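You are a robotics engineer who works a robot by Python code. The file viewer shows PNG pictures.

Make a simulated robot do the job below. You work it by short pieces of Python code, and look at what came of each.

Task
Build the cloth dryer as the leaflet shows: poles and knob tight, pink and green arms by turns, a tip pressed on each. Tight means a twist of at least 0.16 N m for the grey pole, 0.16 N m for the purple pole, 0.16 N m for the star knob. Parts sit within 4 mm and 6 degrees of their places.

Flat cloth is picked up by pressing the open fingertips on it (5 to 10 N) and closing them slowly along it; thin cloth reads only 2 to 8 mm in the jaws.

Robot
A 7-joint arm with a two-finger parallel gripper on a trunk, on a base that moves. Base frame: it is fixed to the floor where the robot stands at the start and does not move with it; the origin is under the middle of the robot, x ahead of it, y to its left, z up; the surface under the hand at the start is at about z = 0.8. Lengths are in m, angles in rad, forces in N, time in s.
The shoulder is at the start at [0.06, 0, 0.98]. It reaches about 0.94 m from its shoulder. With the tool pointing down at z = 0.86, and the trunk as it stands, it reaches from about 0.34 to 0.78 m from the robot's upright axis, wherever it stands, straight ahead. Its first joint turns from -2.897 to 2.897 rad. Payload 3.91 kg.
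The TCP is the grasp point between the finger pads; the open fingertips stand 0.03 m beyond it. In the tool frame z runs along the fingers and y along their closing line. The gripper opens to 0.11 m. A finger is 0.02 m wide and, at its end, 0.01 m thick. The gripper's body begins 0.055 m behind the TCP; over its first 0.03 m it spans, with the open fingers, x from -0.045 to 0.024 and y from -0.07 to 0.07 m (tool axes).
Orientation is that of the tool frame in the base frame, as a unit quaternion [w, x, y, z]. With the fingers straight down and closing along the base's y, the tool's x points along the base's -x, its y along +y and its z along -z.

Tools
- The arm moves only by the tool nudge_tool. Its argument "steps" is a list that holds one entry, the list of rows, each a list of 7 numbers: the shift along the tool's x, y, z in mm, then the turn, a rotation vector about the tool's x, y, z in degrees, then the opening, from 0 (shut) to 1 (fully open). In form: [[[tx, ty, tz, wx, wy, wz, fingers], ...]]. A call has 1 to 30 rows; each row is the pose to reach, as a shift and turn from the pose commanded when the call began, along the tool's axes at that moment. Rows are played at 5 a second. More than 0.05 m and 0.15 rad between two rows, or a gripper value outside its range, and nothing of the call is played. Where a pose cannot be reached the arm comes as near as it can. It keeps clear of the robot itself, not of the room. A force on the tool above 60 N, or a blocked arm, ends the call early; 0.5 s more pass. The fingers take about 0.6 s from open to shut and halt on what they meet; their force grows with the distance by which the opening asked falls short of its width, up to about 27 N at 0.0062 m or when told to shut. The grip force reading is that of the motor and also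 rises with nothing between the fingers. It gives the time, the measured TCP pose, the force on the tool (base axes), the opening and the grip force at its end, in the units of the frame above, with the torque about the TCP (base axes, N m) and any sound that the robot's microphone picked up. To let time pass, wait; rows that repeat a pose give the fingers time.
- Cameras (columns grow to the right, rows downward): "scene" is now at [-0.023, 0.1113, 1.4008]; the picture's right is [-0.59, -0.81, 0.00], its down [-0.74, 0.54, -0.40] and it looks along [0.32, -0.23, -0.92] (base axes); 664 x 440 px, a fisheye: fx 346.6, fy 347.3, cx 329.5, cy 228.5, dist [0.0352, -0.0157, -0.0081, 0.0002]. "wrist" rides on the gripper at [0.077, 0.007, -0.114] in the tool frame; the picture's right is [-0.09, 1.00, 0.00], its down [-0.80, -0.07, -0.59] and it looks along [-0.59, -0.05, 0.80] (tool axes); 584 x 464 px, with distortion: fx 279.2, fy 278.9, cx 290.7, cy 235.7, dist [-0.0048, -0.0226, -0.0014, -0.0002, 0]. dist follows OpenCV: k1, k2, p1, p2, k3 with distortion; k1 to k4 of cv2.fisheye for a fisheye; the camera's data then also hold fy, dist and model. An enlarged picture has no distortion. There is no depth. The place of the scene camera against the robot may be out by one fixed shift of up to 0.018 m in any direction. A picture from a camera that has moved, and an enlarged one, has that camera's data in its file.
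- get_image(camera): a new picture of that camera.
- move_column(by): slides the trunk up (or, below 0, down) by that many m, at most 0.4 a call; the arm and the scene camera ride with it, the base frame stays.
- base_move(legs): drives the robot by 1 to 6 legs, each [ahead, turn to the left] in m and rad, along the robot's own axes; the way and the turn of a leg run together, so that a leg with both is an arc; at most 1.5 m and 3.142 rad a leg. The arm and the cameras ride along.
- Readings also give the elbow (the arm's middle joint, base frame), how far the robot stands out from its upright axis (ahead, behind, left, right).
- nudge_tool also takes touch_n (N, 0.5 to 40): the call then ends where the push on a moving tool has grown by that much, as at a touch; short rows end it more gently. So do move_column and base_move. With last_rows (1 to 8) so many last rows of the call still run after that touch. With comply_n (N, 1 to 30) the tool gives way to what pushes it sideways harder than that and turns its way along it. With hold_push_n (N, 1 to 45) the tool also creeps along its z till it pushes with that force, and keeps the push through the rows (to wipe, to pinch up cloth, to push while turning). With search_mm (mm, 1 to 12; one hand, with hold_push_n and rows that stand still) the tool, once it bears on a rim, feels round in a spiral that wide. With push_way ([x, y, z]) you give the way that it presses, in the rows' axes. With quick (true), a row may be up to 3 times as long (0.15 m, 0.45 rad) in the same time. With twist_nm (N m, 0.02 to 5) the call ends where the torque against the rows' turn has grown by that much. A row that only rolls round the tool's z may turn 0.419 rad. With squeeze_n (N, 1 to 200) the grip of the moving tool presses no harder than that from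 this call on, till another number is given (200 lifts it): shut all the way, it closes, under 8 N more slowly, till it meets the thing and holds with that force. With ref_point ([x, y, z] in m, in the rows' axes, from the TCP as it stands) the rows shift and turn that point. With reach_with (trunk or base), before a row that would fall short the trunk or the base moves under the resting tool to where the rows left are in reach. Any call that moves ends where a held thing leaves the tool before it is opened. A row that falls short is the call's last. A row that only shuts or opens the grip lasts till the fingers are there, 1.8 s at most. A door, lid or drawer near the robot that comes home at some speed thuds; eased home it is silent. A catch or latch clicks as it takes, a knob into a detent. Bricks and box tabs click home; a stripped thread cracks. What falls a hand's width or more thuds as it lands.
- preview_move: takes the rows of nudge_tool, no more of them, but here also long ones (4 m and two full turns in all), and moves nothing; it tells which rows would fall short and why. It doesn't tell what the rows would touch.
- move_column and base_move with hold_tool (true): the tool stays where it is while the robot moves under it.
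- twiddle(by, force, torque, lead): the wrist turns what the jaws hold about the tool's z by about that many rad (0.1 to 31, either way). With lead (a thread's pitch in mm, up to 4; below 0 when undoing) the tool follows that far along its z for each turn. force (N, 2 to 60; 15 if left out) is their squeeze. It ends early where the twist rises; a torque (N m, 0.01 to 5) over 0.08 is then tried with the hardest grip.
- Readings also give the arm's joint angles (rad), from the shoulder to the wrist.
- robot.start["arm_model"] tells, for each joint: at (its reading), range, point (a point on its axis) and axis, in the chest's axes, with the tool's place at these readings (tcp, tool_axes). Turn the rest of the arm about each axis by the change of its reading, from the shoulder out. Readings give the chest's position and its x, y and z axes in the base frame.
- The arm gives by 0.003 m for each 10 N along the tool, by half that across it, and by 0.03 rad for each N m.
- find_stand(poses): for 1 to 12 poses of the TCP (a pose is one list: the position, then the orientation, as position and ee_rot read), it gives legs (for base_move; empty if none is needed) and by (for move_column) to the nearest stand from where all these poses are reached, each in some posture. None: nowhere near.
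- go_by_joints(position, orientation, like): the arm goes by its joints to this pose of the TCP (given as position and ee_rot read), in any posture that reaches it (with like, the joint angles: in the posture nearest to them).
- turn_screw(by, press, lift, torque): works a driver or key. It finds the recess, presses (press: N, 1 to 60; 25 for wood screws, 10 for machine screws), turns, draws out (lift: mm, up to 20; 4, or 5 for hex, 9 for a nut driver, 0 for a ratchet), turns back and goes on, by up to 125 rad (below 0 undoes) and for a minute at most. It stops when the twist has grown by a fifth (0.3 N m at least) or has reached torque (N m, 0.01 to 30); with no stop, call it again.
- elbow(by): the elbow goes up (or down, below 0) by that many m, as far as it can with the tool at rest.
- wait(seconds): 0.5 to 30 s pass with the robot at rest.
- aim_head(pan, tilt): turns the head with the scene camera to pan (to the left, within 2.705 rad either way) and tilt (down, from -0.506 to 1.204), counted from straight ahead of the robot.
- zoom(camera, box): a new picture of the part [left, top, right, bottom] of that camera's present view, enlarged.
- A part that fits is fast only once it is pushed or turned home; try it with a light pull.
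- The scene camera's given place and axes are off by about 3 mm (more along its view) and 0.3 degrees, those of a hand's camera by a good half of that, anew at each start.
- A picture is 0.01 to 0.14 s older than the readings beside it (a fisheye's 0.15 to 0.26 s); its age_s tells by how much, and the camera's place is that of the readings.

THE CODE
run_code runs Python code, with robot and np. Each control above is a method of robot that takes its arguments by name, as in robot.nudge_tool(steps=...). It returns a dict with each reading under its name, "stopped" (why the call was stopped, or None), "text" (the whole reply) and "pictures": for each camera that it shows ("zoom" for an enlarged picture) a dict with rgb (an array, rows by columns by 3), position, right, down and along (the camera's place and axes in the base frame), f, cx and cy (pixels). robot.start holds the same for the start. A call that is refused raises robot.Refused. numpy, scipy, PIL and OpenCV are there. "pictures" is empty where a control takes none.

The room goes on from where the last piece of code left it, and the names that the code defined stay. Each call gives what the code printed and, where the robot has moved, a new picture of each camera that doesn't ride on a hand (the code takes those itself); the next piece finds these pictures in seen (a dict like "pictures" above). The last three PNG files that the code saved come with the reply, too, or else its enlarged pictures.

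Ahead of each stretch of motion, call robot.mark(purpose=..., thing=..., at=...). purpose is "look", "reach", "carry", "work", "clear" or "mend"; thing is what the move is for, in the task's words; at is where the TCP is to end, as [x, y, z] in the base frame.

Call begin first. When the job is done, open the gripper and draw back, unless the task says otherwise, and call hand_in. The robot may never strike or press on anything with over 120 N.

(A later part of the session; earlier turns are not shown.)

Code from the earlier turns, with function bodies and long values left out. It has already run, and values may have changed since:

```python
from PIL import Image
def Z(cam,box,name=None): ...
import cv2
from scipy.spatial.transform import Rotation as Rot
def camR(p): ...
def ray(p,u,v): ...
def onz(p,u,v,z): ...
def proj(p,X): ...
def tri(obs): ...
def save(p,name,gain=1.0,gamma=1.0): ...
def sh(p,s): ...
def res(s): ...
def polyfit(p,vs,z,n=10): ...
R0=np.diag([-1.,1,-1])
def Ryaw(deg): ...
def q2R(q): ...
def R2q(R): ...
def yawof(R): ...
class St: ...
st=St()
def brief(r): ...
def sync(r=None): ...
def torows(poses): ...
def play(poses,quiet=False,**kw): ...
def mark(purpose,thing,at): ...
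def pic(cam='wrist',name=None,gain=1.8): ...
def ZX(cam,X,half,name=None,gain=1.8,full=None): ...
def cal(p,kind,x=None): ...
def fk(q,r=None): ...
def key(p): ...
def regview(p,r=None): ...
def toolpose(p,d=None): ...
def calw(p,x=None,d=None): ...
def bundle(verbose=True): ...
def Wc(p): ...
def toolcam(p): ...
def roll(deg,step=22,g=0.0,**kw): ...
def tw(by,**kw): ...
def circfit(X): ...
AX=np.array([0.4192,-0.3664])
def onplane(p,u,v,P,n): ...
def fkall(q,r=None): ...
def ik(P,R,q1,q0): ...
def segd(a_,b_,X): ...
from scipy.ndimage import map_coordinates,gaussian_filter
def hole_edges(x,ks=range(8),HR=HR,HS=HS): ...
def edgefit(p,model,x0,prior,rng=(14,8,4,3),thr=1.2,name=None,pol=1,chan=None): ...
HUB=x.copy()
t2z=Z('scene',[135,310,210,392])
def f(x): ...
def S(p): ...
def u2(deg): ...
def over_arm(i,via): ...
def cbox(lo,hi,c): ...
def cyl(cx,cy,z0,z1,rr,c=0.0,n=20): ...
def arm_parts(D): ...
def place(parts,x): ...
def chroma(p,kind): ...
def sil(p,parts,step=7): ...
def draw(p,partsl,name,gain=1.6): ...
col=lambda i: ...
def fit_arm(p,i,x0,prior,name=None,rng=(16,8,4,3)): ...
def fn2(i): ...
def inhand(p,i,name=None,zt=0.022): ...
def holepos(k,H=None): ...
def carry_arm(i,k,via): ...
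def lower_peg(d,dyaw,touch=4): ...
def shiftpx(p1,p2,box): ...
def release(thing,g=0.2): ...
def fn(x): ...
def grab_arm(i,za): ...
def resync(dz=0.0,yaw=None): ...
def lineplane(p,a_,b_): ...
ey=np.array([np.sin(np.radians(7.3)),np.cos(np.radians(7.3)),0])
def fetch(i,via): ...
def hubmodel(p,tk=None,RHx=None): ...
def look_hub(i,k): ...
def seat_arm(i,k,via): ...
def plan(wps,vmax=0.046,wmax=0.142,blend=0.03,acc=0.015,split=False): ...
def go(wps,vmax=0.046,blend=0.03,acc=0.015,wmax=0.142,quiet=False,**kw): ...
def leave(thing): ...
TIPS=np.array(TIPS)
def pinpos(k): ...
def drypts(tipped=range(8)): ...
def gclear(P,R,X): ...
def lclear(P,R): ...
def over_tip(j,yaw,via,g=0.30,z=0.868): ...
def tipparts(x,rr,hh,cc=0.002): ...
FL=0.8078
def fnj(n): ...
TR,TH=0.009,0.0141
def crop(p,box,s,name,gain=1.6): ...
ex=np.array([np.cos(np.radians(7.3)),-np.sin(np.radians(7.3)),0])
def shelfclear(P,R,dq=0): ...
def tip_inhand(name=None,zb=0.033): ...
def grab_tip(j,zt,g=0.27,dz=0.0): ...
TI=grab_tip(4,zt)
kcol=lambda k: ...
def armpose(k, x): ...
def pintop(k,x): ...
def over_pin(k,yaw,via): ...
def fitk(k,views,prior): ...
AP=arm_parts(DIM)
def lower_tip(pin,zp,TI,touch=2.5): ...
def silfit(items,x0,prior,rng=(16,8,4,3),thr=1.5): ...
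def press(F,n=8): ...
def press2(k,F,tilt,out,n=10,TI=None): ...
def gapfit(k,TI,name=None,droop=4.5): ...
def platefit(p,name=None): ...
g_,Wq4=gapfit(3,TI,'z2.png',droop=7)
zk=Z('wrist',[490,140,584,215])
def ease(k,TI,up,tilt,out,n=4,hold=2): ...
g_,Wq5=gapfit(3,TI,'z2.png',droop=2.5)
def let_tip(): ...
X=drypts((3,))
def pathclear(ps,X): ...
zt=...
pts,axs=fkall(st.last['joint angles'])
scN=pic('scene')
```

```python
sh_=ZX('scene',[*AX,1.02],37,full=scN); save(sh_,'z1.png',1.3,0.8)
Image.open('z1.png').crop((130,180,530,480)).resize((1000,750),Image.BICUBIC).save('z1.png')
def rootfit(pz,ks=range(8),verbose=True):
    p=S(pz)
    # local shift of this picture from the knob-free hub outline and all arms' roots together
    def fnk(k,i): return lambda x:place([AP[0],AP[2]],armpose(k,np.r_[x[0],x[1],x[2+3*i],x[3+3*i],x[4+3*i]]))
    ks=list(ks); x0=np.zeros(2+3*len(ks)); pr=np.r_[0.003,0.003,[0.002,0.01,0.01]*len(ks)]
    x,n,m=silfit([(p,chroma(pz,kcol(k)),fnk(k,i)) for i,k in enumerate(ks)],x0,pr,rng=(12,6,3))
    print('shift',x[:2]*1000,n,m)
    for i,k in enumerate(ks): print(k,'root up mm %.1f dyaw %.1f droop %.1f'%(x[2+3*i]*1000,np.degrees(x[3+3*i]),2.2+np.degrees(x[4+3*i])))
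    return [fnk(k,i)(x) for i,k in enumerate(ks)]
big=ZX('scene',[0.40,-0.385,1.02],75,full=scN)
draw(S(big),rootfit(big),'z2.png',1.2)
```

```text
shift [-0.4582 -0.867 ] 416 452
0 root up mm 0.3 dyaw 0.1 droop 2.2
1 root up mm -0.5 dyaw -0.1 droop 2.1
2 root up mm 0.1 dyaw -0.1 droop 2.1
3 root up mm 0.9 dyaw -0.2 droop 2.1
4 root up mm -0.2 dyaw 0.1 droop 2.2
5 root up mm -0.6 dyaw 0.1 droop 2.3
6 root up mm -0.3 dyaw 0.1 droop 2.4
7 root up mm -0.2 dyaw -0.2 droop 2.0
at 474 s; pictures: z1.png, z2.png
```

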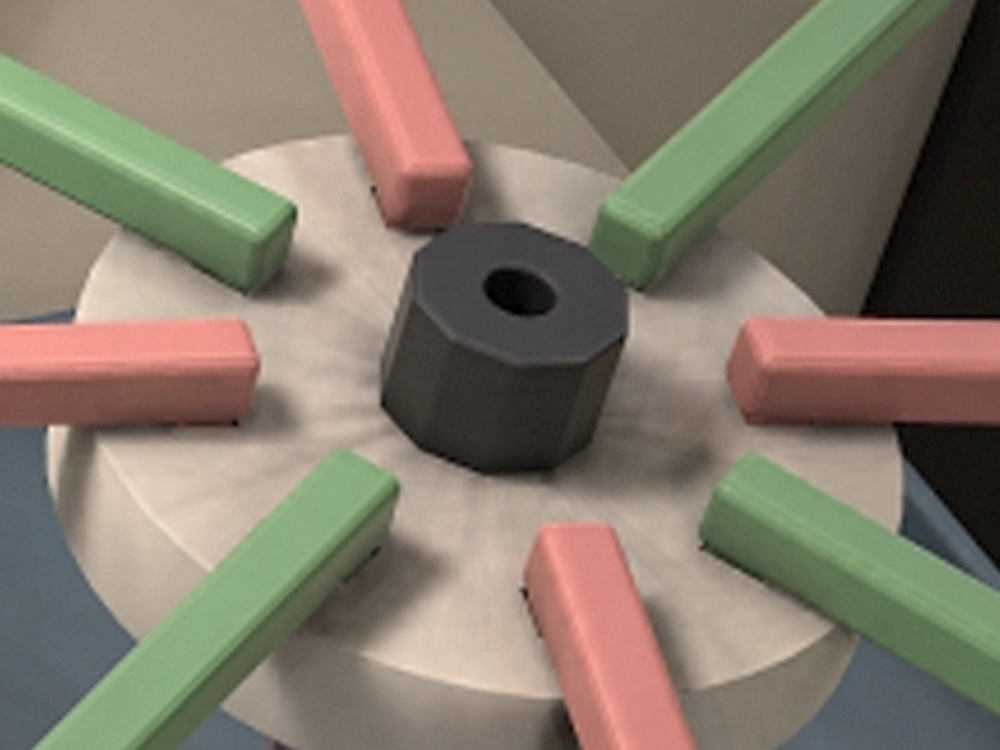

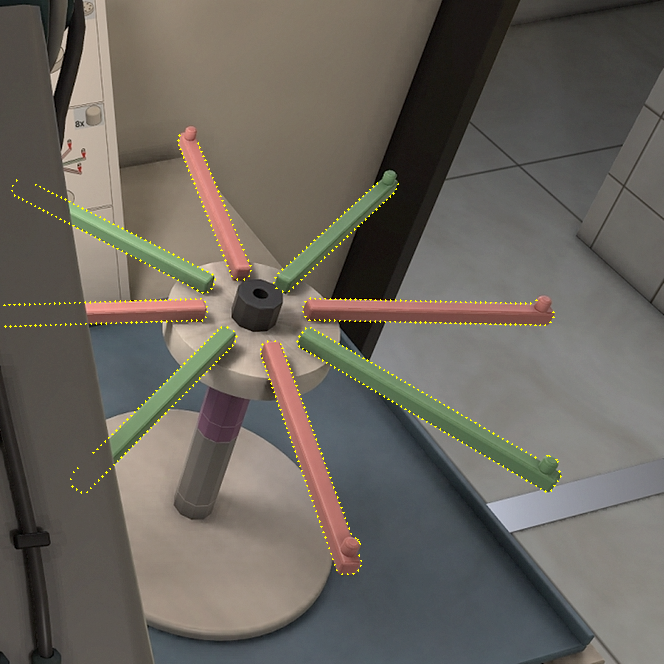

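```python
TI=grab_tip(2,zt)
def over_pin(k,yaw,via,z=1.093):
    pp=pinpos(k); mark('carry','tip',[pp[0],pp[1],1.062])
    r=go(via+[([pp[0],pp[1],z],yaw,None)],blend=0.025)
    Wp=pic('wrist','w.png',1.3); regview(Wp); zp=Z('wrist',[235,105,355,205]); p=Wc(zp); tc=toolcam(zp)
    ch=chroma(zp,kcol(k)); mask=np.zeros(ch.shape,np.uint8)
    for o in [proj(tc,tipparts([0,0,0],TR+0.0007,TH+0.001)[0]@R0.T+TI+[0,0,0.0007])]+[proj(tc,cbox([-0.0105,min(s_*0.008,s_*0.026),-0.03],[0.0105,max(s_*0.008,s_*0.026),0.0305],0.0002)) for s_ in (-1,1)]:
        cv2.fillConvexPoly(mask,cv2.convexHull(np.int32(o)),1)
    ch=np.where(mask>0,np.nan,ch)
    fn=lambda x:place([AP[0],AP[2]],armpose(k,np.r_[x[0],x[1],-0.0004,x[2],0]))
    x,n,m=silfit([(p,ch,fn)],np.zeros(3),np.array([0.002,0.002,0.005]),rng=(20,10,5,3))
    pin=pintop(k,np.r_[x[0],x[1],-0.0004,x[2],0]); print('pin',pin,(pin-pinpos(k))*1000,n,m)
    o=np.clip(255*(zp['rgb']/255*1.3)**0.8,0,255).astype(np.uint8).copy()
    t=np.radians(np.arange(0,360,20))
    for u in np.vstack([[e[5] for e in sil(p,fn(x),5)],proj(p,pin+0.003*np.c_[np.cos(t),np.sin(t),0*t])]): cv2.circle(o,(int(round(u[0]*16)),int(round(u[1]*16))),11,(255,255,0),-1,shift=4)
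    Image.fromarray(o).save('z1.png')
    return pin,zp,n/max(m,1)
p0=st.p.copy()
pin,zp,ql=over_pin(1,-15,[([p0[0],p0[1],1.092],None,None)],z=1.089)
```

```text
tip [ 0.568  -0.1693] 22 31
t 475.4 pos [ 0.5667 -0.1688  0.8422] yaw -15.1 z-axis [-0.004 -0.001 -1.   ] F [-0.8, -0.1, 0.5] T [-0.03, -0.01, 0.0] w 0.0171 gf 27.4 stop: None
in hand [-1.9008 -0.193 ] 0.0333 35 45
t 478.0 pos [ 0.584  -0.2982  1.0881] yaw -15.1 z-axis [-0.006  0.001 -1.   ] F [0.7, -0.3, 0.5] T [0.01, 0.01, -0.01] w 0.0171 gf 27.2 stop: None
pin [ 0.5841 -0.2984  1.0281] [ 0.1069 -0.3136  0.1345] 66 112
at 478 s; pictures: scene, z2.png, w.png, z1.png
```

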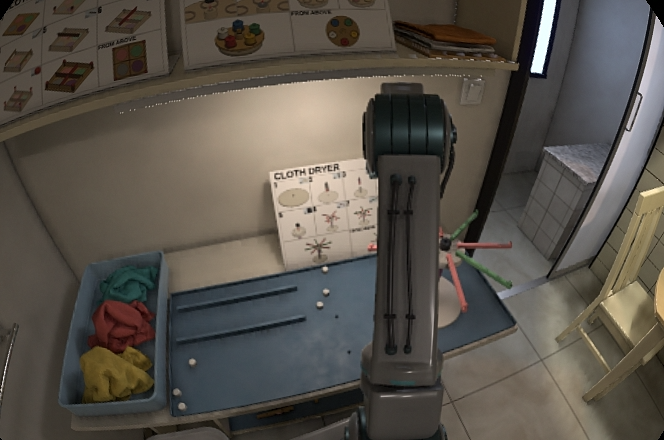

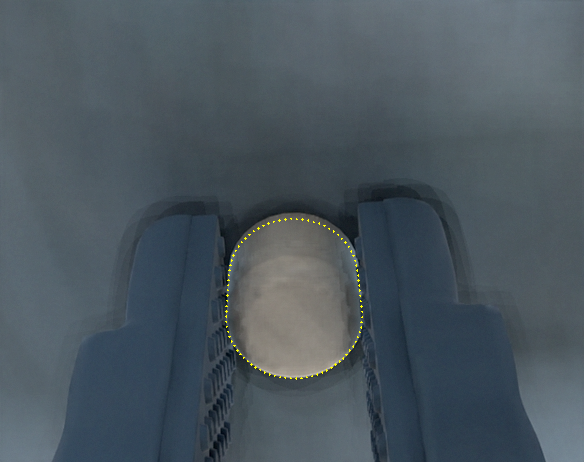

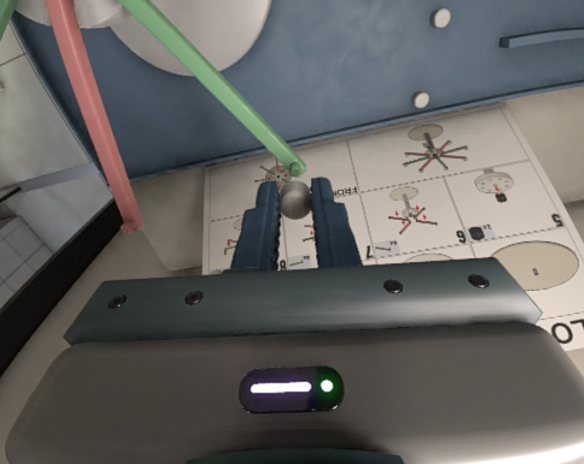

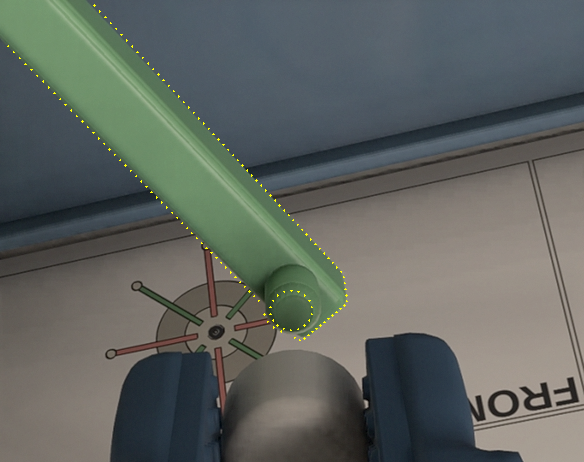

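```python
zi=Z('wrist',[255,160,335,230]); tc=toolcam(zi); save(zi,'z2.png',1.3,0.8)
def lum(p): return gaussian_filter(np.log(p['rgb'].astype(float).mean(2)+6)*100,1.2)
for th in (0.0141,0.015,0.016):
    for xx_ in (-0.0019,-0.001):
        V=proj(tc,tipparts([0,0,0],TR,th)[0]@R0.T+np.array([xx_,0,TI[2]])); print(th,xx_,V[:,1].min().round(1),V[:,1].max().round(1),V[:,0].min().round(1),V[:,0].max().round(1))
col_=zi['rgb'][:,285:300].mean((1,2)); g_=np.gradient(gaussian_filter(col_,1)); print([(i,round(g_[i],1)) for i in range(1,len(g_)-1) if abs(g_[i])>2 and abs(g_[i])>=abs(g_[i-1]) and abs(g_[i])>=abs(g_[i+1])])
```

```text
0.0141 -0.0019 144.7 395.7 189.8 404.1
0.0141 -0.001 135.0 386.9 188.6 403.6
0.015 -0.0019 144.7 401.5 189.4 404.7
0.015 -0.001 135.0 392.7 188.2 404.2
0.016 -0.0019 144.7 408.0 189.0 405.4
0.016 -0.001 135.0 399.1 187.8 404.9
[(6, np.float64(-2.4)), (13, np.float64(-7.6)), (17, np.float64(2.7)), (40, np.float64(-3.1)), (58, np.float64(-3.7)), (110, np.float64(12.9)), (136, np.float64(-8.6)), (241, np.float64(-2.3)), (394, np.float64(14.9))]
at 478 s; pictures: z2.png
```

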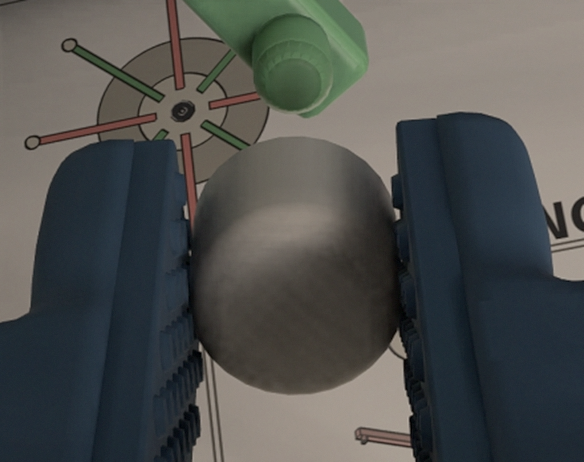

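```python
TH=0.015; TI=np.array([-0.0012,0.0,TI[2]])
def tippose(k,foot,tilt,Rb,err):
    a_=np.degrees(HUB[3])+45*k; et=np.r_[u2(a_+90),0]
    R=Rot.from_rotvec(np.radians(tilt)*et).as_matrix()@Rb
    return foot-R@TI+err,R,0.0
def press_tip(k,pin,zp,zend=1.005):
    Pt,Rt=toolpose(zp); err=(st.p+st.R@TI)-(Pt+Rt@TI); Rb=st.R.copy(); er=np.r_[u2(np.degrees(HUB[3])+45*k),0]
    f0=Pt+Rt@TI; d=pin-f0; print('shift',d*1000); assert np.linalg.norm(d[:2])<0.006
    mark('work','tip',[pin[0],pin[1],zend+0.036])
    ps=[]
    for s_,h in ((0.15,0.88),(0.45,0.65),(0.8,0.42),(1,0.24),(1,0.12),(1,0.05)):
        ps.append(tippose(k,np.r_[f0[:2]+d[:2]*s_,pin[2]-d[2]*h],2.2*s_,Rb,err))
    for zz in np.r_[np.arange(pin[2]-0.0005,zend,-0.0022),zend,zend,zend]:
        s_=np.clip((pin[2]-0.002-zz)/(pin[2]-0.002-1.005),0,1.2)
        ps.append(tippose(k,np.r_[pin[:2],zz]+er*0.0007*s_,2.2+3.0*s_,Rb,err))
    r=play(ps,touch_n=12)
    g_,Wq=gapfit(k,TI,'z2.png',droop=6.5); save(Wq,'w.png',1.3,0.8)
    return r,g_,(k,pin,Rb,err)
r,g_,ctx=press_tip(1,pin,zp)
```

```text
shift [ -2.019    0.412  -27.3389]
t 482.3 pos [ 0.586  -0.2958  1.0419] yaw -15.1 z-axis [-0.079 -0.03  -0.996] F [1.4, 1.2, 6.3] T [0.02, -0.02, -0.01] w 0.0171 gf 27.0 stop: None
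   | mean force: [2.32, 0.93, 6.81]
   | heard: snap
gap mm 1.2 dyaw 0.2 54 75 foot [ 0.5853 -0.2974  1.0085]
at 482 s; pictures: scene, z2.png, w.png
```

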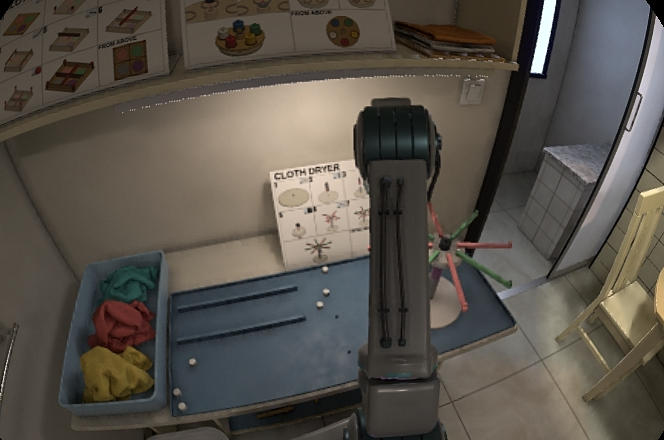

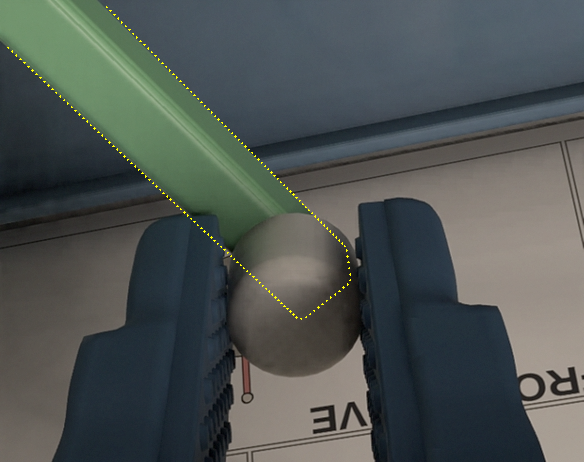

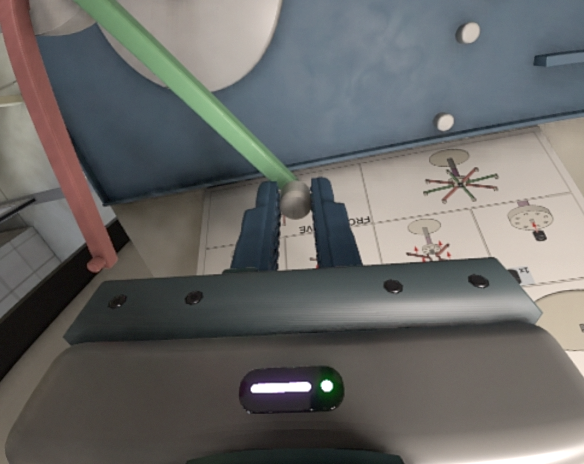

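```python
TIPPED={3,1}
def ease_release(ctx):
    k,pin,Rb,err=ctx; er=np.r_[u2(np.degrees(HUB[3])+45*k),0]
    mark('clear','tip',[pin[0],pin[1],1.09])
    Wq=pic('wrist'); 
    ps=[tippose(k,np.r_[pin[:2],zz]+er*o,t,Rb,err) for zz,o,t in ((1.008,0.0006,4.7),(1.013,0.0004,3.7),(1.0175,0.0001,2.7),(1.0195,0,2.2))]
    ps+=[(ps[-1][0],ps[-1][1],0.29)]
    r=play(ps); TIPPED.add(k); return r
def bestyaw(j,yaws):
    X=drypts(TIPPED); c_=[min(gclear(np.r_[TIPS[j,:2],zz],Ryaw(yw),X) for zz in np.arange(0.84,1.09,0.01)) for yw in yaws]; print(list(zip(yaws,np.round(c_,3)))); return yaws[int(np.argmax(c_))]
yw=bestyaw(1,[-25,-20,-15,-10,-5,0])
ease_release(ctx)
zt=over_tip(1,yw,[(np.r_[st.p[:2],1.09],yawof(st.R),None),([*TIPS[1,:2],1.088],yw,0.30),([*TIPS[1,:2],1.0],yw,0.30)],z=0.875)
def tip_inhand(name=None,zb=0.033):
    zi=Z('wrist',[235,130,355,240]); tc=toolcam(zi)
    fn=lambda x:[tipparts([0,0,0],TR,TH)[0]@R0.T+np.array([x[0],x[1],zb])]
    x,n,m=silfit([(tc,chroma(zi,'white'),fn)],[0,0],np.array([0.002,0.0005]),rng=(18,10,5,3),thr=1.0)
    if name: draw(tc,[fn(x)],name)
    return x,n,m
TI=grab_tip(1,zt)
p0=st.p.copy()
pin,zp,ql=over_pin(0,-30,[([p0[0],p0[1],1.098],None,None),([0.55,-0.26,1.092],-22,None)],z=1.089)
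```

```text
[(-25, np.float64(0.027)), (-20, np.float64(0.025)), (-15, np.float64(0.023)), (-10, np.float64(0.023)), (-5, np.float64(0.026)), (0, np.float64(0.031))]
t 483.6 pos [ 0.583  -0.2967  1.0529] yaw -14.9 z-axis [-0.038 -0.011 -0.999] F [-0.3, -0.6, -0.1] T [-0.02, -0.03, 0.02] w 0.0318 gf 0.1 stop: None
t 486.7 pos [ 0.5518 -0.1153  0.8759] yaw 0.0 z-axis [ 0.     0.008 -1.   ] F [0.2, 0.0, 0.1] T [-0.02, 0.0, -0.03] w 0.0318 gf 0.1 stop: None
tip [ 0.5538 -0.1153] 33 33
t 488.3 pos [ 0.5535 -0.1157  0.8416] yaw 0.0 z-axis [ 0.     0.008 -1.   ] F [0.7, -0.2, 0.1] T [0.03, -0.01, 0.02] w 0.0167 gf 27.4 stop: None
in hand [ 0.5964 -0.0943] 0.0333 57 62
t 491.9 pos [ 0.5841 -0.4343  1.0897] yaw -30.0 z-axis [ 0.003  0.003 -1.   ] F [0.2, 0.1, 0.0] T [-0.03, -0.01, 0.02] w 0.0167 gf 26.7 stop: None
pin [ 0.5838 -0.4342  1.0281] [-0.057   0.2442  0.1345] 90 94
at 492 s; pictures: scene, z2.png, w.png, z1.png
```

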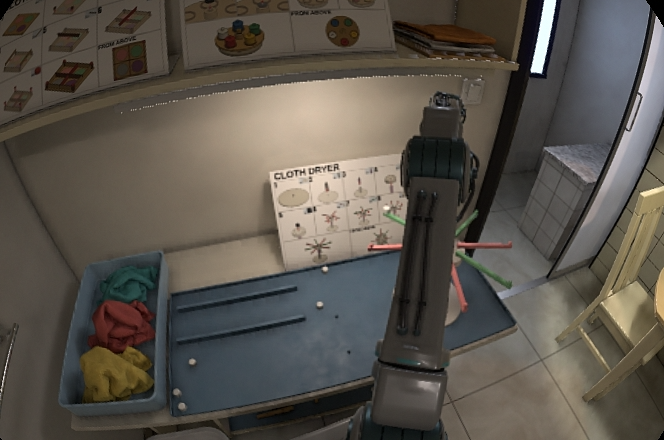

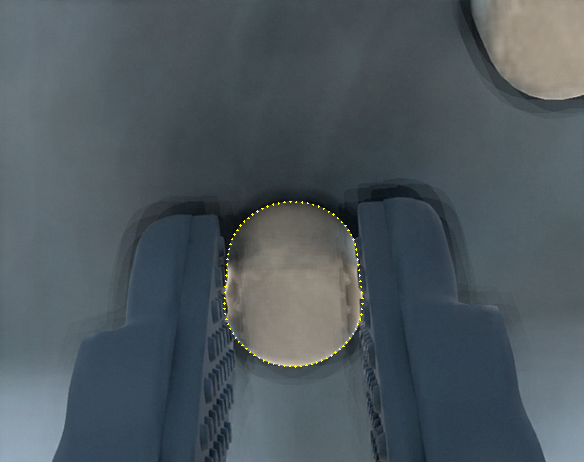

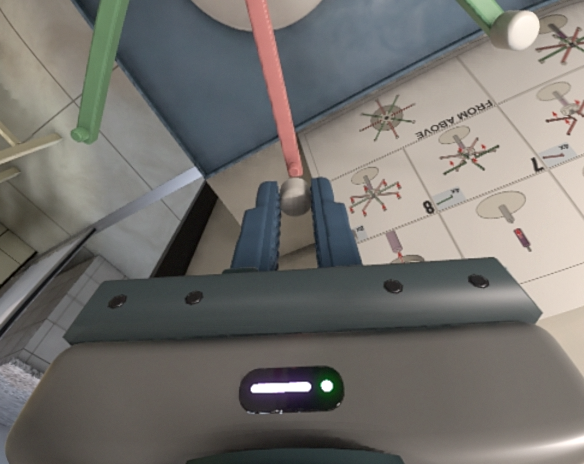

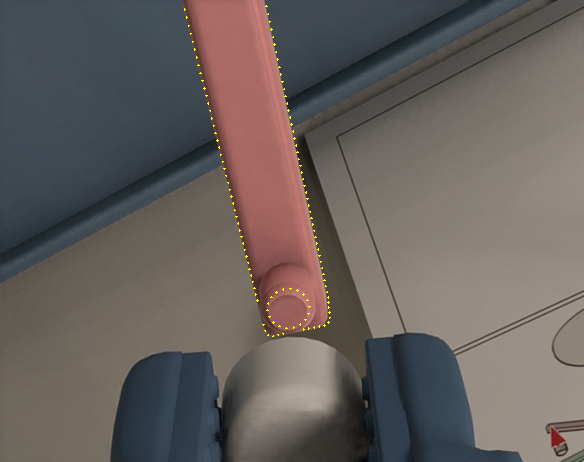

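```python
zk=Z('wrist',[440,0,584,100]); save(zk,'z3.png',1.2,0.8)
r,g_,ctx=press_tip(0,pin,zp)
```

```text
shift [ -0.4931  -0.0591 -27.4074]
t 496.2 pos [ 0.5876 -0.4363  1.0418] yaw -30.2 z-axis [-0.077  0.035 -0.996] F [1.2, -0.3, 6.9] T [0.05, 0.02, 0.01] w 0.0167 gf 27.0 stop: None
   | mean force: [0.85, -0.93, 7.42]
   | heard: snap
gap mm 0.9 dyaw 0.5 61 61 foot [ 0.5848 -0.4345  1.0091]
at 496 s; pictures: scene, z3.png, z2.png, w.png
```

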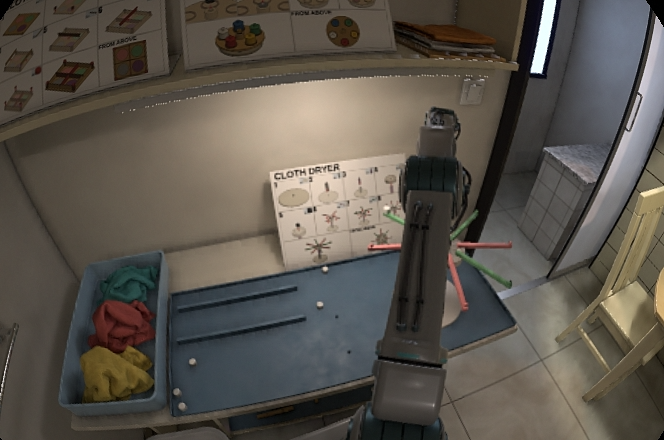

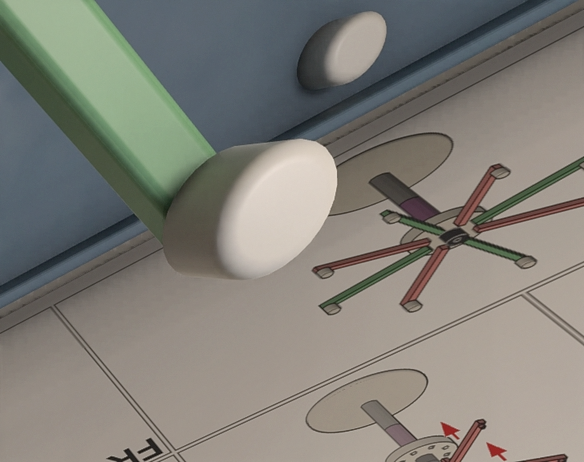

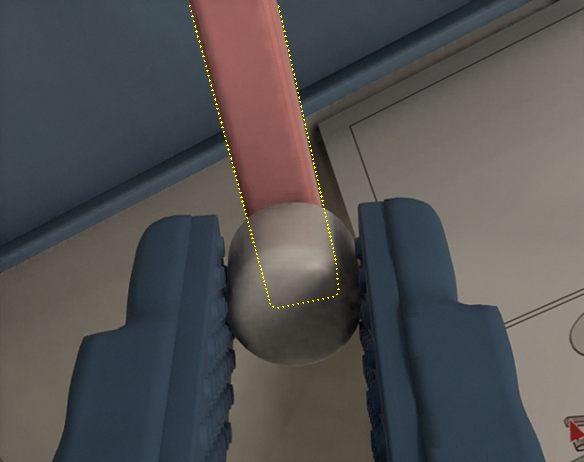

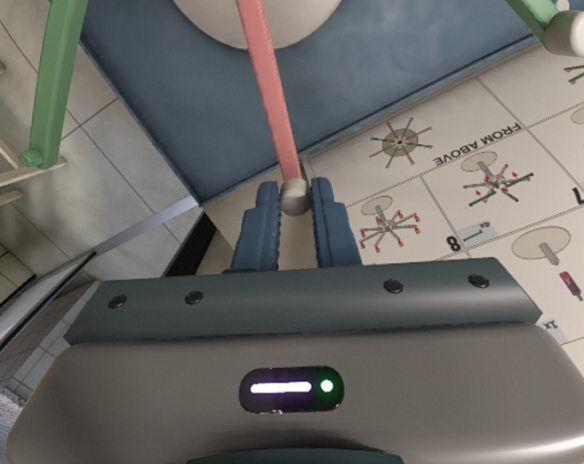

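```python
yw=bestyaw(0,[-25,-15,-5,5])
ease_release(ctx)
zt=over_tip(0,-15,[(np.r_[st.p[:2],1.09],yawof(st.R),None),([0.53,-0.28,1.095],-22,None),([*TIPS[0,:2],1.09],-15,0.30),([*TIPS[0,:2],1.0],-15,0.30)],z=0.875)
TI=grab_tip(0,zt)
p0=st.p.copy()
pin,zp,ql=over_pin(7,-50,[([p0[0],p0[1],1.105],None,None),([0.50,-0.33,1.10],-35,None)],z=1.092)
assert ql>0.6
r,g_,ctx=press_tip(7,pin,zp)
```

```text
[(-25, np.float64(0.042)), (-15, np.float64(0.043)), (-5, np.float64(0.041)), (5, np.float64(0.037))]
t 497.5 pos [ 0.5857 -0.4354  1.0547] yaw -29.8 z-axis [-0.04   0.019 -0.999] F [0.5, 0.3, -0.5] T [0.02, 0.0, -0.01] w 0.0321 gf 0.0 stop: None
t 501.3 pos [ 0.5209 -0.0824  0.8752] yaw -15.1 z-axis [-0.004  0.003 -1.   ] F [0.4, -1.3, 0.8] T [-0.02, 0.0, 0.02] w 0.0321 gf 0.0 stop: None
tip [ 0.5205 -0.0822] 31 31
t 503.0 pos [ 0.5192 -0.0804  0.8417] yaw -14.9 z-axis [ 0.004 -0.003 -1.   ] F [0.1, 0.5, 1.1] T [0.04, 0.0, -0.02] w 0.0169 gf 27.0 stop: None
in hand [-0.3567 -0.0984] 0.0336 46 61
t 507.3 pos [ 0.4892 -0.532   1.0907] yaw -49.6 z-axis [-0.     0.004 -1.   ] F [-0.9, -0.1, -0.2] T [-0.02, 0.01, -0.01] w 0.0169 gf 26.9 stop: None
pin [ 0.487  -0.5312  1.0281] [-0.4448 -0.4119  0.1345] 65 72
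shift [ -2.6777   1.2336 -28.6256]
t 511.6 pos [ 0.4888 -0.5328  1.0436] yaw -49.8 z-axis [-0.035  0.082 -0.996] F [-0.3, -1.3, 5.6] T [-0.03, -0.03, 0.01] w 0.0169 gf 27.3 stop: None
   | mean force: [1.4, -1.99, 5.71]
   | heard: snap
gap mm 3.0 dyaw -0.3 65 65 foot [ 0.488  -0.5317  1.0101]
at 512 s; pictures: scene, z1.png, z2.png, w.png
```

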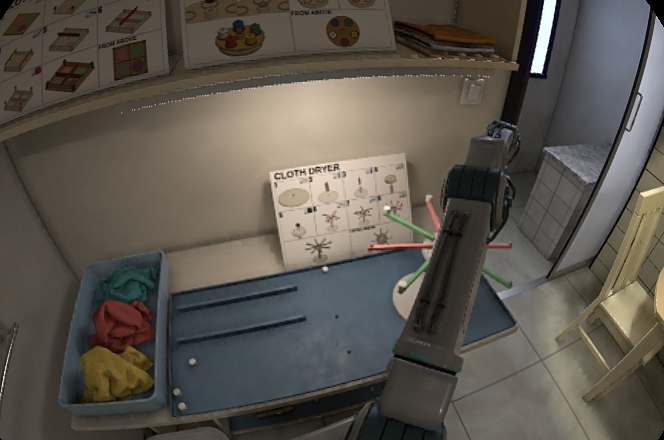

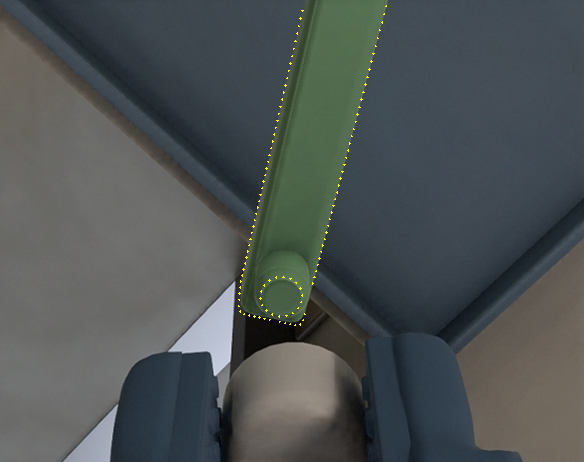

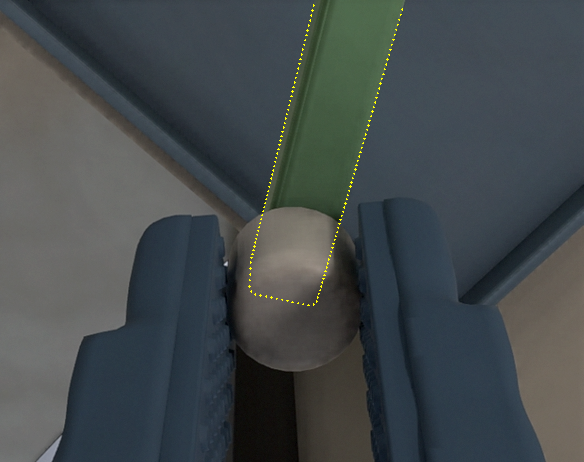

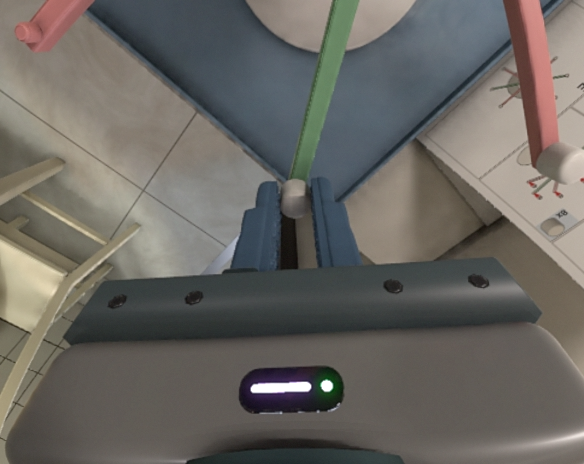

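```python
def checkpath(wps,**kw):
    X=drypts(TIPPED); ps=plan(wps,blend=0.025)[3:]
    print('dryer %.3f leaflet %.3f lamp %.3f'%(min(gclear(p,R,X) for p,R,g in ps),min(lclear(p,R) for p,R,g in ps),min(shelfclear(p,R)[0] for p,R,g in ps[::2])))
ease_release(ctx)
via=[(np.r_[st.p[:2],1.095],yawof(st.R),None),([0.53,-0.32,1.098],-28,None),([0.595,-0.15,1.088],-10,0.30),([0.625,-0.145,0.99],-8,0.30)]
checkpath(via+[([*TIPS[3,:2],0.875],-8,0.3)])
```

```text
t 513.0 pos [ 0.4875 -0.5326  1.055 ] yaw -50.0 z-axis [-0.015  0.038 -0.999] F [1.1, -0.3, -1.0] T [0.01, -0.02, 0.0] w 0.0321 gf 0.1 stop: None
dryer 0.033 leaflet 0.038 lamp 0.028
at 513 s; pictures: scene
```

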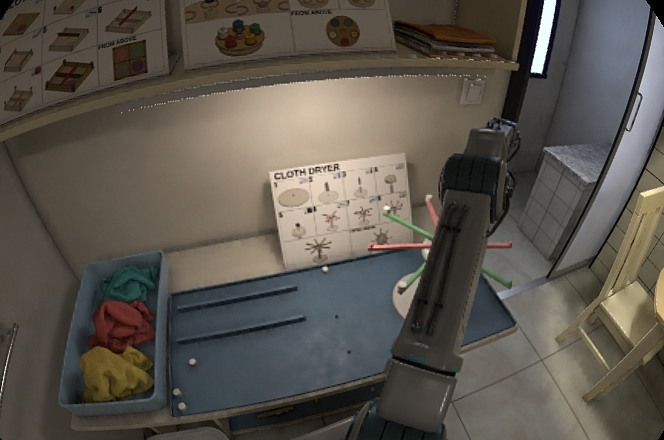

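```python
zt=over_tip(3,-8,via,z=0.875)
save(zt,'z1.png',1.3,0.8)
print(proj(Wc(zt),np.r_[TIPS[3,:2],FL+TH]))
```

```text
t 516.9 pos [ 0.6303 -0.1443  0.8757] yaw -8.0 z-axis [ 0.004  0.002 -1.   ] F [0.1, 0.1, 0.7] T [0.01, 0.0, 0.01] w 0.0329 gf 0.0 stop: None
[[289.6584 231.6664]]
at 517 s; pictures: scene, w.png, z1.png
```

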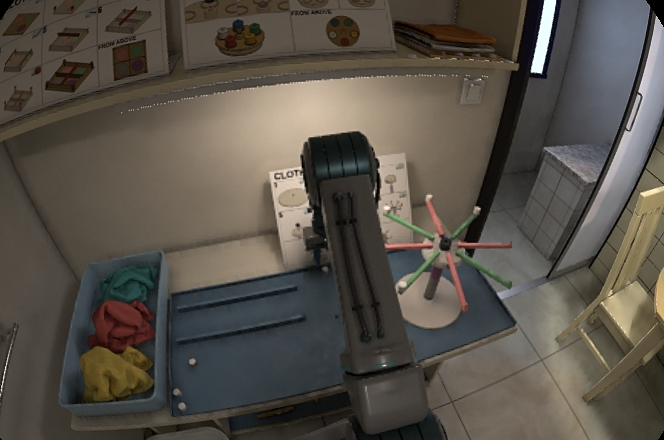

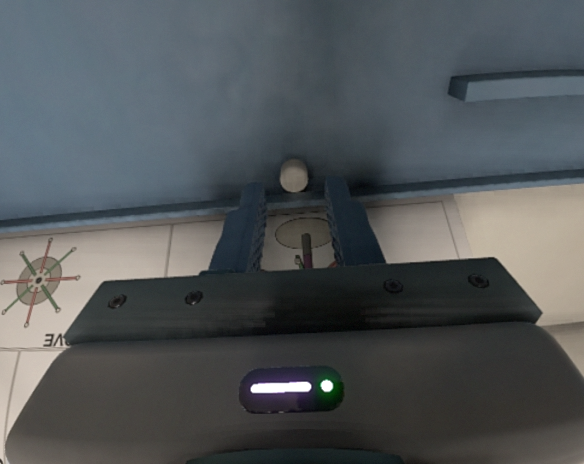

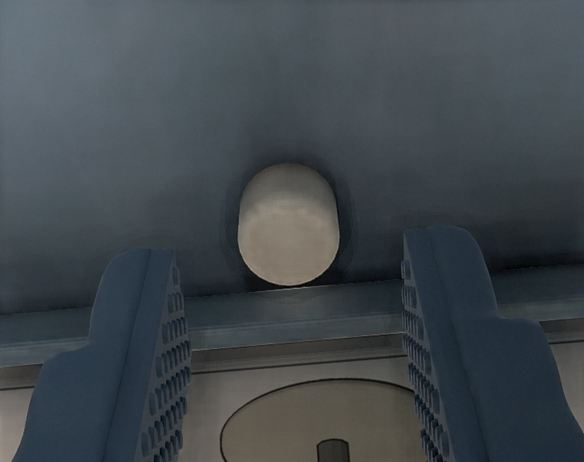

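```python
print('wall foot',onz(Wc(zt),290,287,FL)@ex-TIPS[3]@ex)
TI=grab_tip(3,zt)
p0=st.p.copy()
pin,zp,ql=over_pin(2,-15,[([p0[0],p0[1],0.90],None,None),([0.622,-0.146,0.99],None,None),([0.58,-0.155,1.098],-10,None)],z=1.092)
assert ql>0.6
r,g_,ctx=press_tip(2,pin,zp)
```

```text
wall foot 0.018558020853463808
tip [ 0.6331 -0.1454] 33 33
t 518.5 pos [ 0.6319 -0.1444  0.8428] yaw -8.0 z-axis [ 0.004  0.002 -1.   ] F [0.0, 0.5, 0.8] T [0.01, 0.01, 0.0] w 0.0166 gf 26.9 stop: None
in hand [-0.7767 -0.0371] 0.0336 50 59
t 521.2 pos [ 0.4883 -0.2023  1.0935] yaw -14.9 z-axis [ 0.003  0.004 -1.   ] F [-0.7, -0.2, 0.4] T [0.0, -0.02, -0.02] w 0.0166 gf 27.0 stop: None
pin [ 0.4885 -0.2017  1.0281] [0.8807 0.0363 0.1345] 59 105
Traceback (most recent call last):
  File "code98", line 6, in <module>
    assert ql>0.6
           ^^^^^^
AssertionError
at 521 s; pictures: scene, z2.png, w.png, z1.png
```

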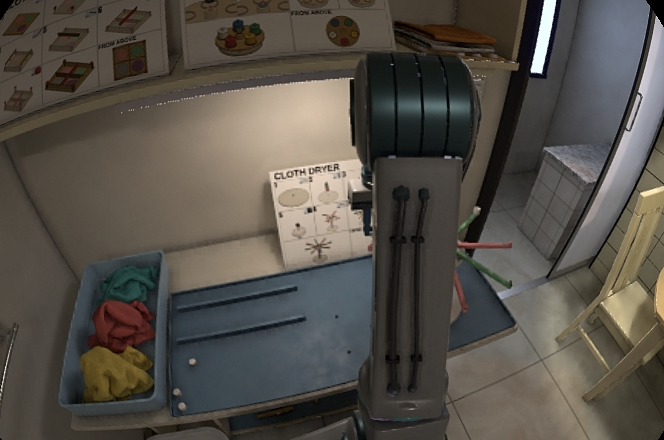

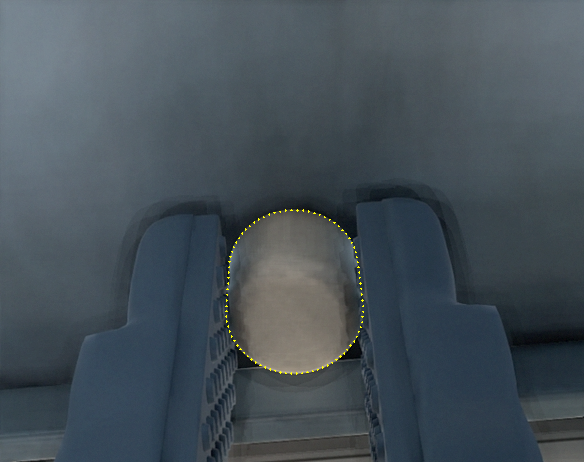

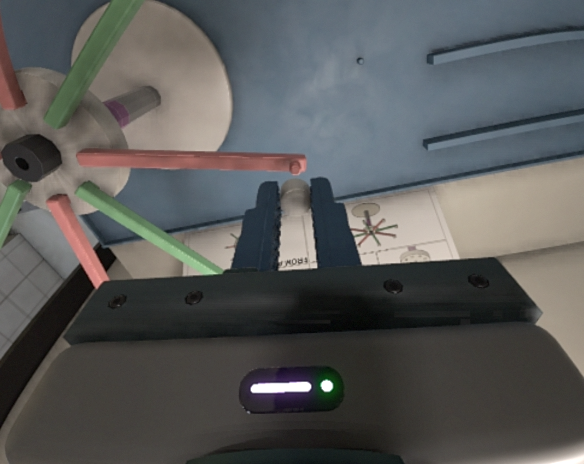

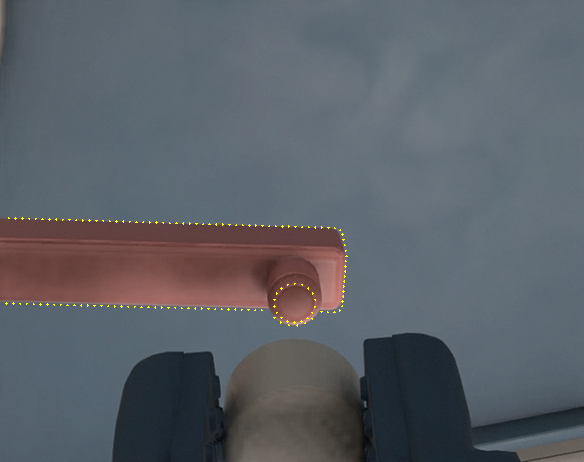

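```python
r,g_,ctx=press_tip(2,pin,zp)
```

```text
shift [ -0.6765   0.7834 -30.8779]
t 525.5 pos [ 0.4873 -0.1977  1.0421] yaw -14.7 z-axis [-0.029 -0.083 -0.996] F [0.5, 1.4, 9.9] T [-0.02, -0.03, 0.05] w 0.0166 gf 26.9 stop: None
   | mean force: [0.54, 1.34, 9.71]
   | heard: snap
gap mm 3.5 dyaw 1.0 51 57 foot [ 0.4877 -0.2013  1.0089]
at 526 s; pictures: scene, z2.png, w.png
```

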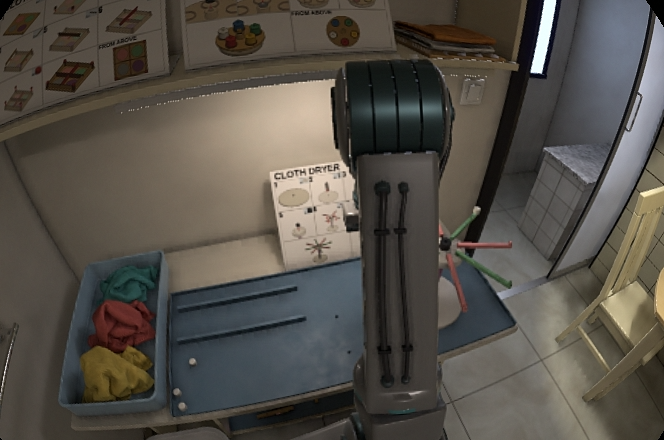

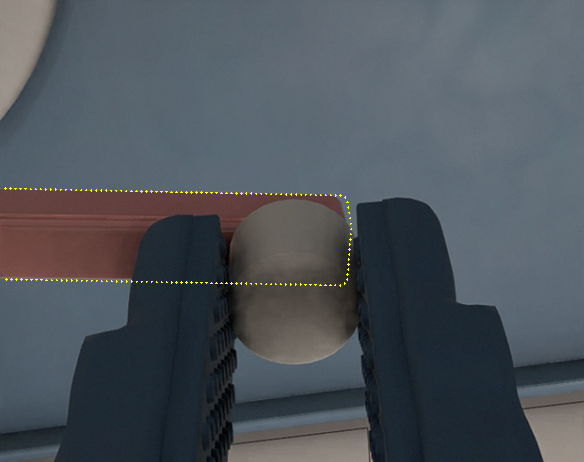

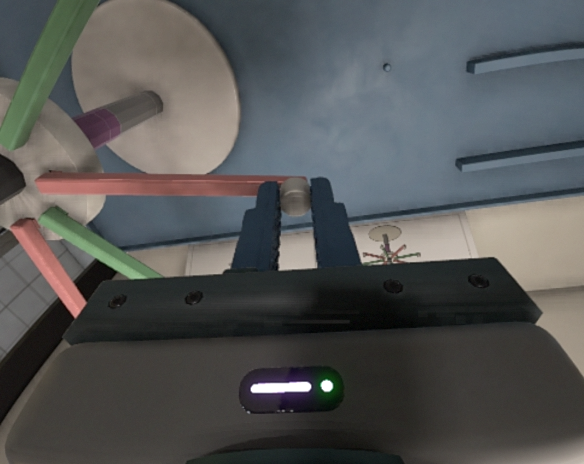

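```python
x,n,m=tip_inhand('z1.png',TI[2]); print(x*1000,n,m)
TI=np.r_[x,TI[2]]
g_,Wq=gapfit(2,TI,'z2.png',droop=6.5)
```

```text
[0.5731 0.1125] 25 35
gap mm 0.4 dyaw 1.0 39 40 foot [ 0.4864 -0.2008  1.0089]
at 526 s; pictures: z1.png, z2.png
```

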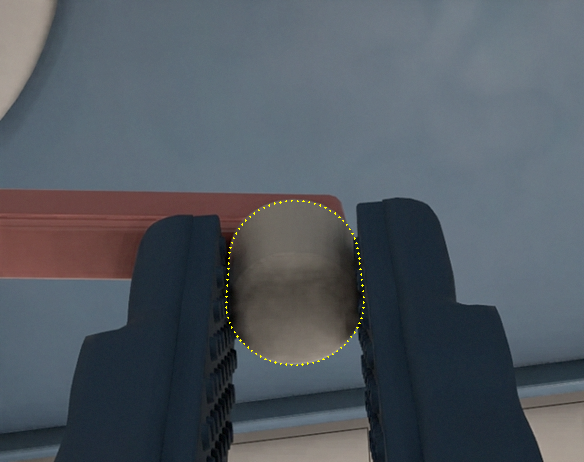

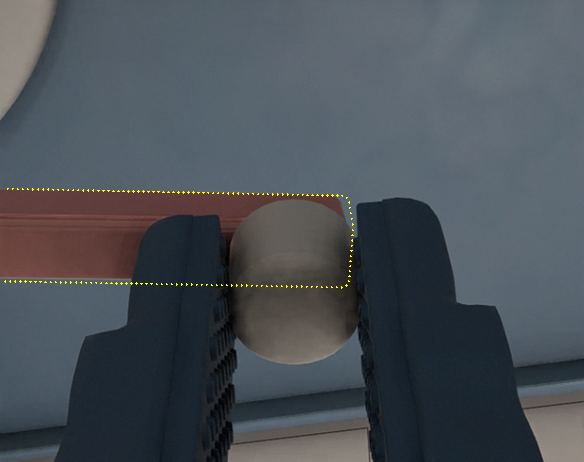

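```python
ease_release(ctx)
via=[(np.r_[st.p[:2],1.095],yawof(st.R),None),([0.475,-0.05,1.09],-10,0.30),([0.466,0.255,0.96],-7,0.30)]
checkpath(via+[([*TIPS[5,:2],0.875],-7,0.3)])
zt=over_tip(5,-7,via,z=0.875)
scN=pic('scene'); big=ZX('scene',[0.40,-0.375,1.02],78,'z3.png',gain=1.3,full=scN)
zc=Z('wrist',[300,0,500,130]); save(zc,'z1.png',1.3,0.8)
```

```text
t 526.8 pos [ 0.4883 -0.2     1.0536] yaw -15.2 z-axis [-0.012 -0.033 -0.999] F [-0.4, -0.7, 0.3] T [0.01, -0.03, 0.0] w 0.0318 gf 0.2 stop: None
dryer 0.036 leaflet 0.228 lamp 0.084
t 530.7 pos [0.4646 0.2779 0.8768] yaw -6.8 z-axis [ 0.     0.002 -1.   ] F [-0.8, 0.5, 0.4] T [0.02, 0.04, 0.02] w 0.0325 gf 0.0 stop: None
at 531 s; pictures: scene, w.png, z3.png, z1.png
```

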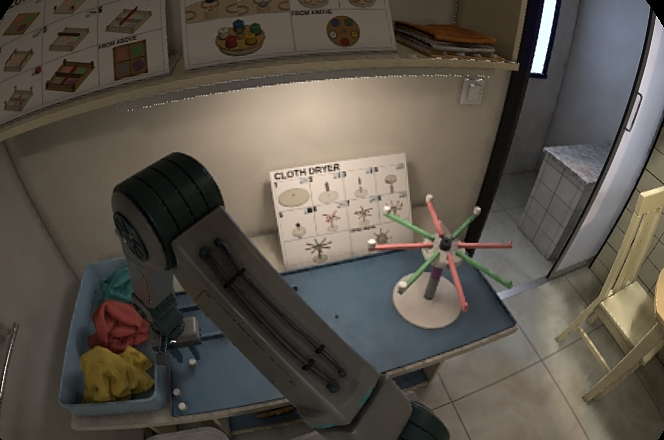

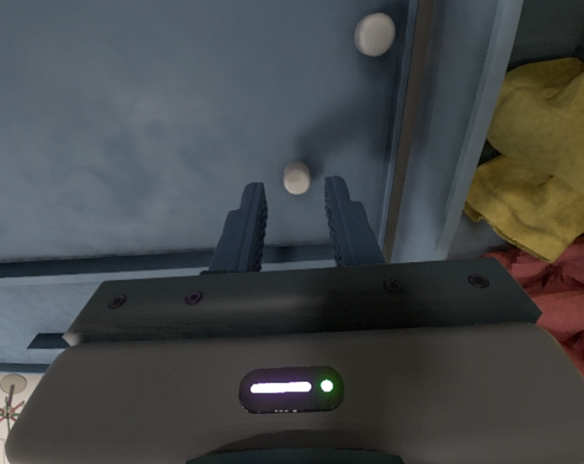

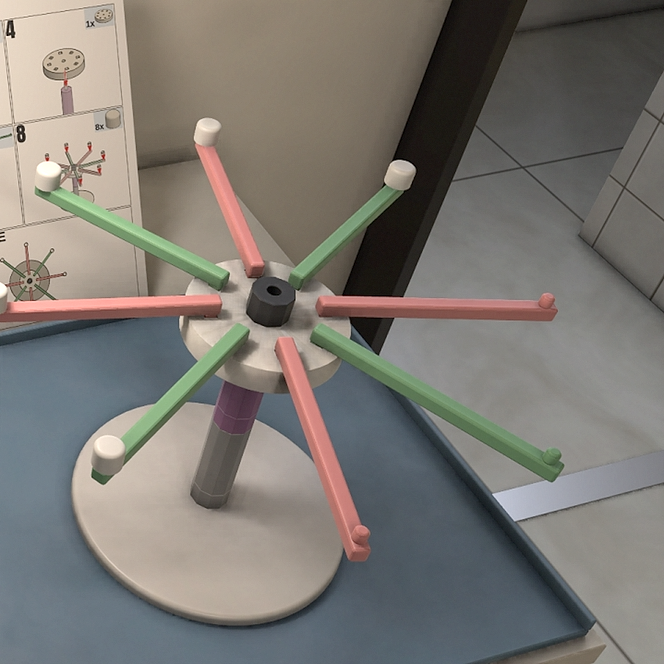

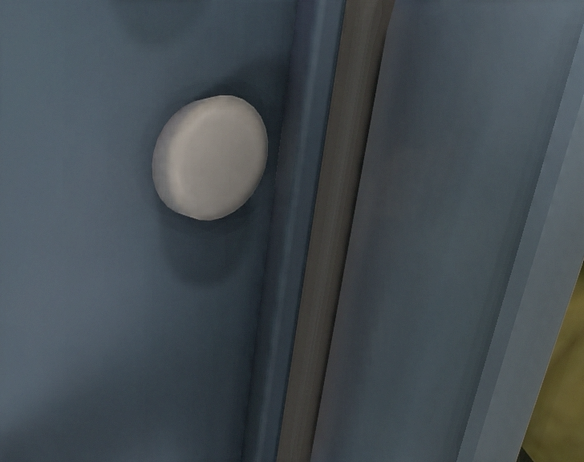

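```python
x,n,m=silfit([(Wc(zc),chroma(zc,'white'),lambda x:tipparts([x[0],x[1],FL],TR,TH))],TIPS[6,:2],np.array([0.004,0.004]),rng=(30,14,6,3)); print('T6',x,n,m,'ey',np.r_[x,0]@ey)
print('wall foot ey',[round(onz(Wc(zc),u,v,FL)@ey,4) for u,v in ((294,2),(276,170),(244,458))],'outer top',[round(onz(Wc(zc),u,v,FL+0.01)@ey,4) for u,v in ((346,2),(278,458))])
dT=x-TIPS[6,:2]; TIPS[6,:2]=x; TIPS[7,:2]+=dT
print('front floor edge ex',[round(onz(S(t2z),u,v,FL)@ex,4) for u,v in ((120,638),(660,495))],'T7',TIPS[7]@ex,TIPS[7]@ey,'T6',TIPS[6]@ex)
TI=grab_tip(5,zt)
def recheck(TI):
    zi=Z('wrist',[255,160,335,230]); tc=toolcam(zi); V=proj(tc,tipparts([0,0,0],TR,TH)[0]@R0.T+TI)
    u=int(V[V[:,1].argmin(),0]); prof=np.log(zi['rgb'][:,u-8:u+8].astype(float).mean(1)+6); g_=np.linalg.norm(np.gradient(gaussian_filter(prof,(1.2,0)),axis=0),axis=1); o=[]
    for v0 in (V[:,1].min(),V[:,1].max()):
        lo=int(v0-20); j=lo+g_[lo:lo+41].argmax(); o.append((round(-(j-v0)/10.3,2),round(float(g_[j]),3)))
    save(zi,'z3.png',1.3,0.8); print('tip moved in x by mm (two edges)',o); return o
p0=st.p.copy()
pin,zp,ql=over_pin(6,-70,[([p0[0],p0[1],0.92],None,None),([0.45,0.0,1.10],-25,None),([0.40,-0.30,1.105],-52,None)],z=1.093)
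o=recheck(TI)
```

```text
T6 [0.3994 0.3322] 43 43 ey 0.38024606521928545
wall foot ey [np.float64(0.3947), np.float64(0.3952), np.float64(0.3961)] outer top [np.float64(0.4), np.float64(0.4004)]
front floor edge ex [np.float64(0.2973), np.float64(0.2966)] T7 0.3161415521431177 0.3691830508081719 T6 0.3539242538832625
tip [0.4689 0.2787] 34 34
t 532.2 pos [0.4681 0.2789 0.8414] yaw -6.8 z-axis [ 0.     0.002 -1.   ] F [-0.5, -0.3, -0.9] T [-0.02, 0.01, 0.02] w 0.0165 gf 26.6 stop: None
in hand [-0.3104 -0.1489] 0.0333 36 57
t 537.4 pos [ 0.3527 -0.5325  1.0926] yaw -70.0 z-axis [-0.     0.003 -1.   ] F [0.3, 0.2, -0.1] T [0.02, 0.0, 0.01] w 0.0165 gf 26.7 stop: None
pin [ 0.3518 -0.5305  1.0281] [0.6706 0.2086 0.1345] 87 110
tip moved in x by mm (two edges) [(np.float64(-0.11), 0.081), (np.float64(0.12), 0.073)]
at 537 s; pictures: scene, w.png, z1.png, z3.png
```

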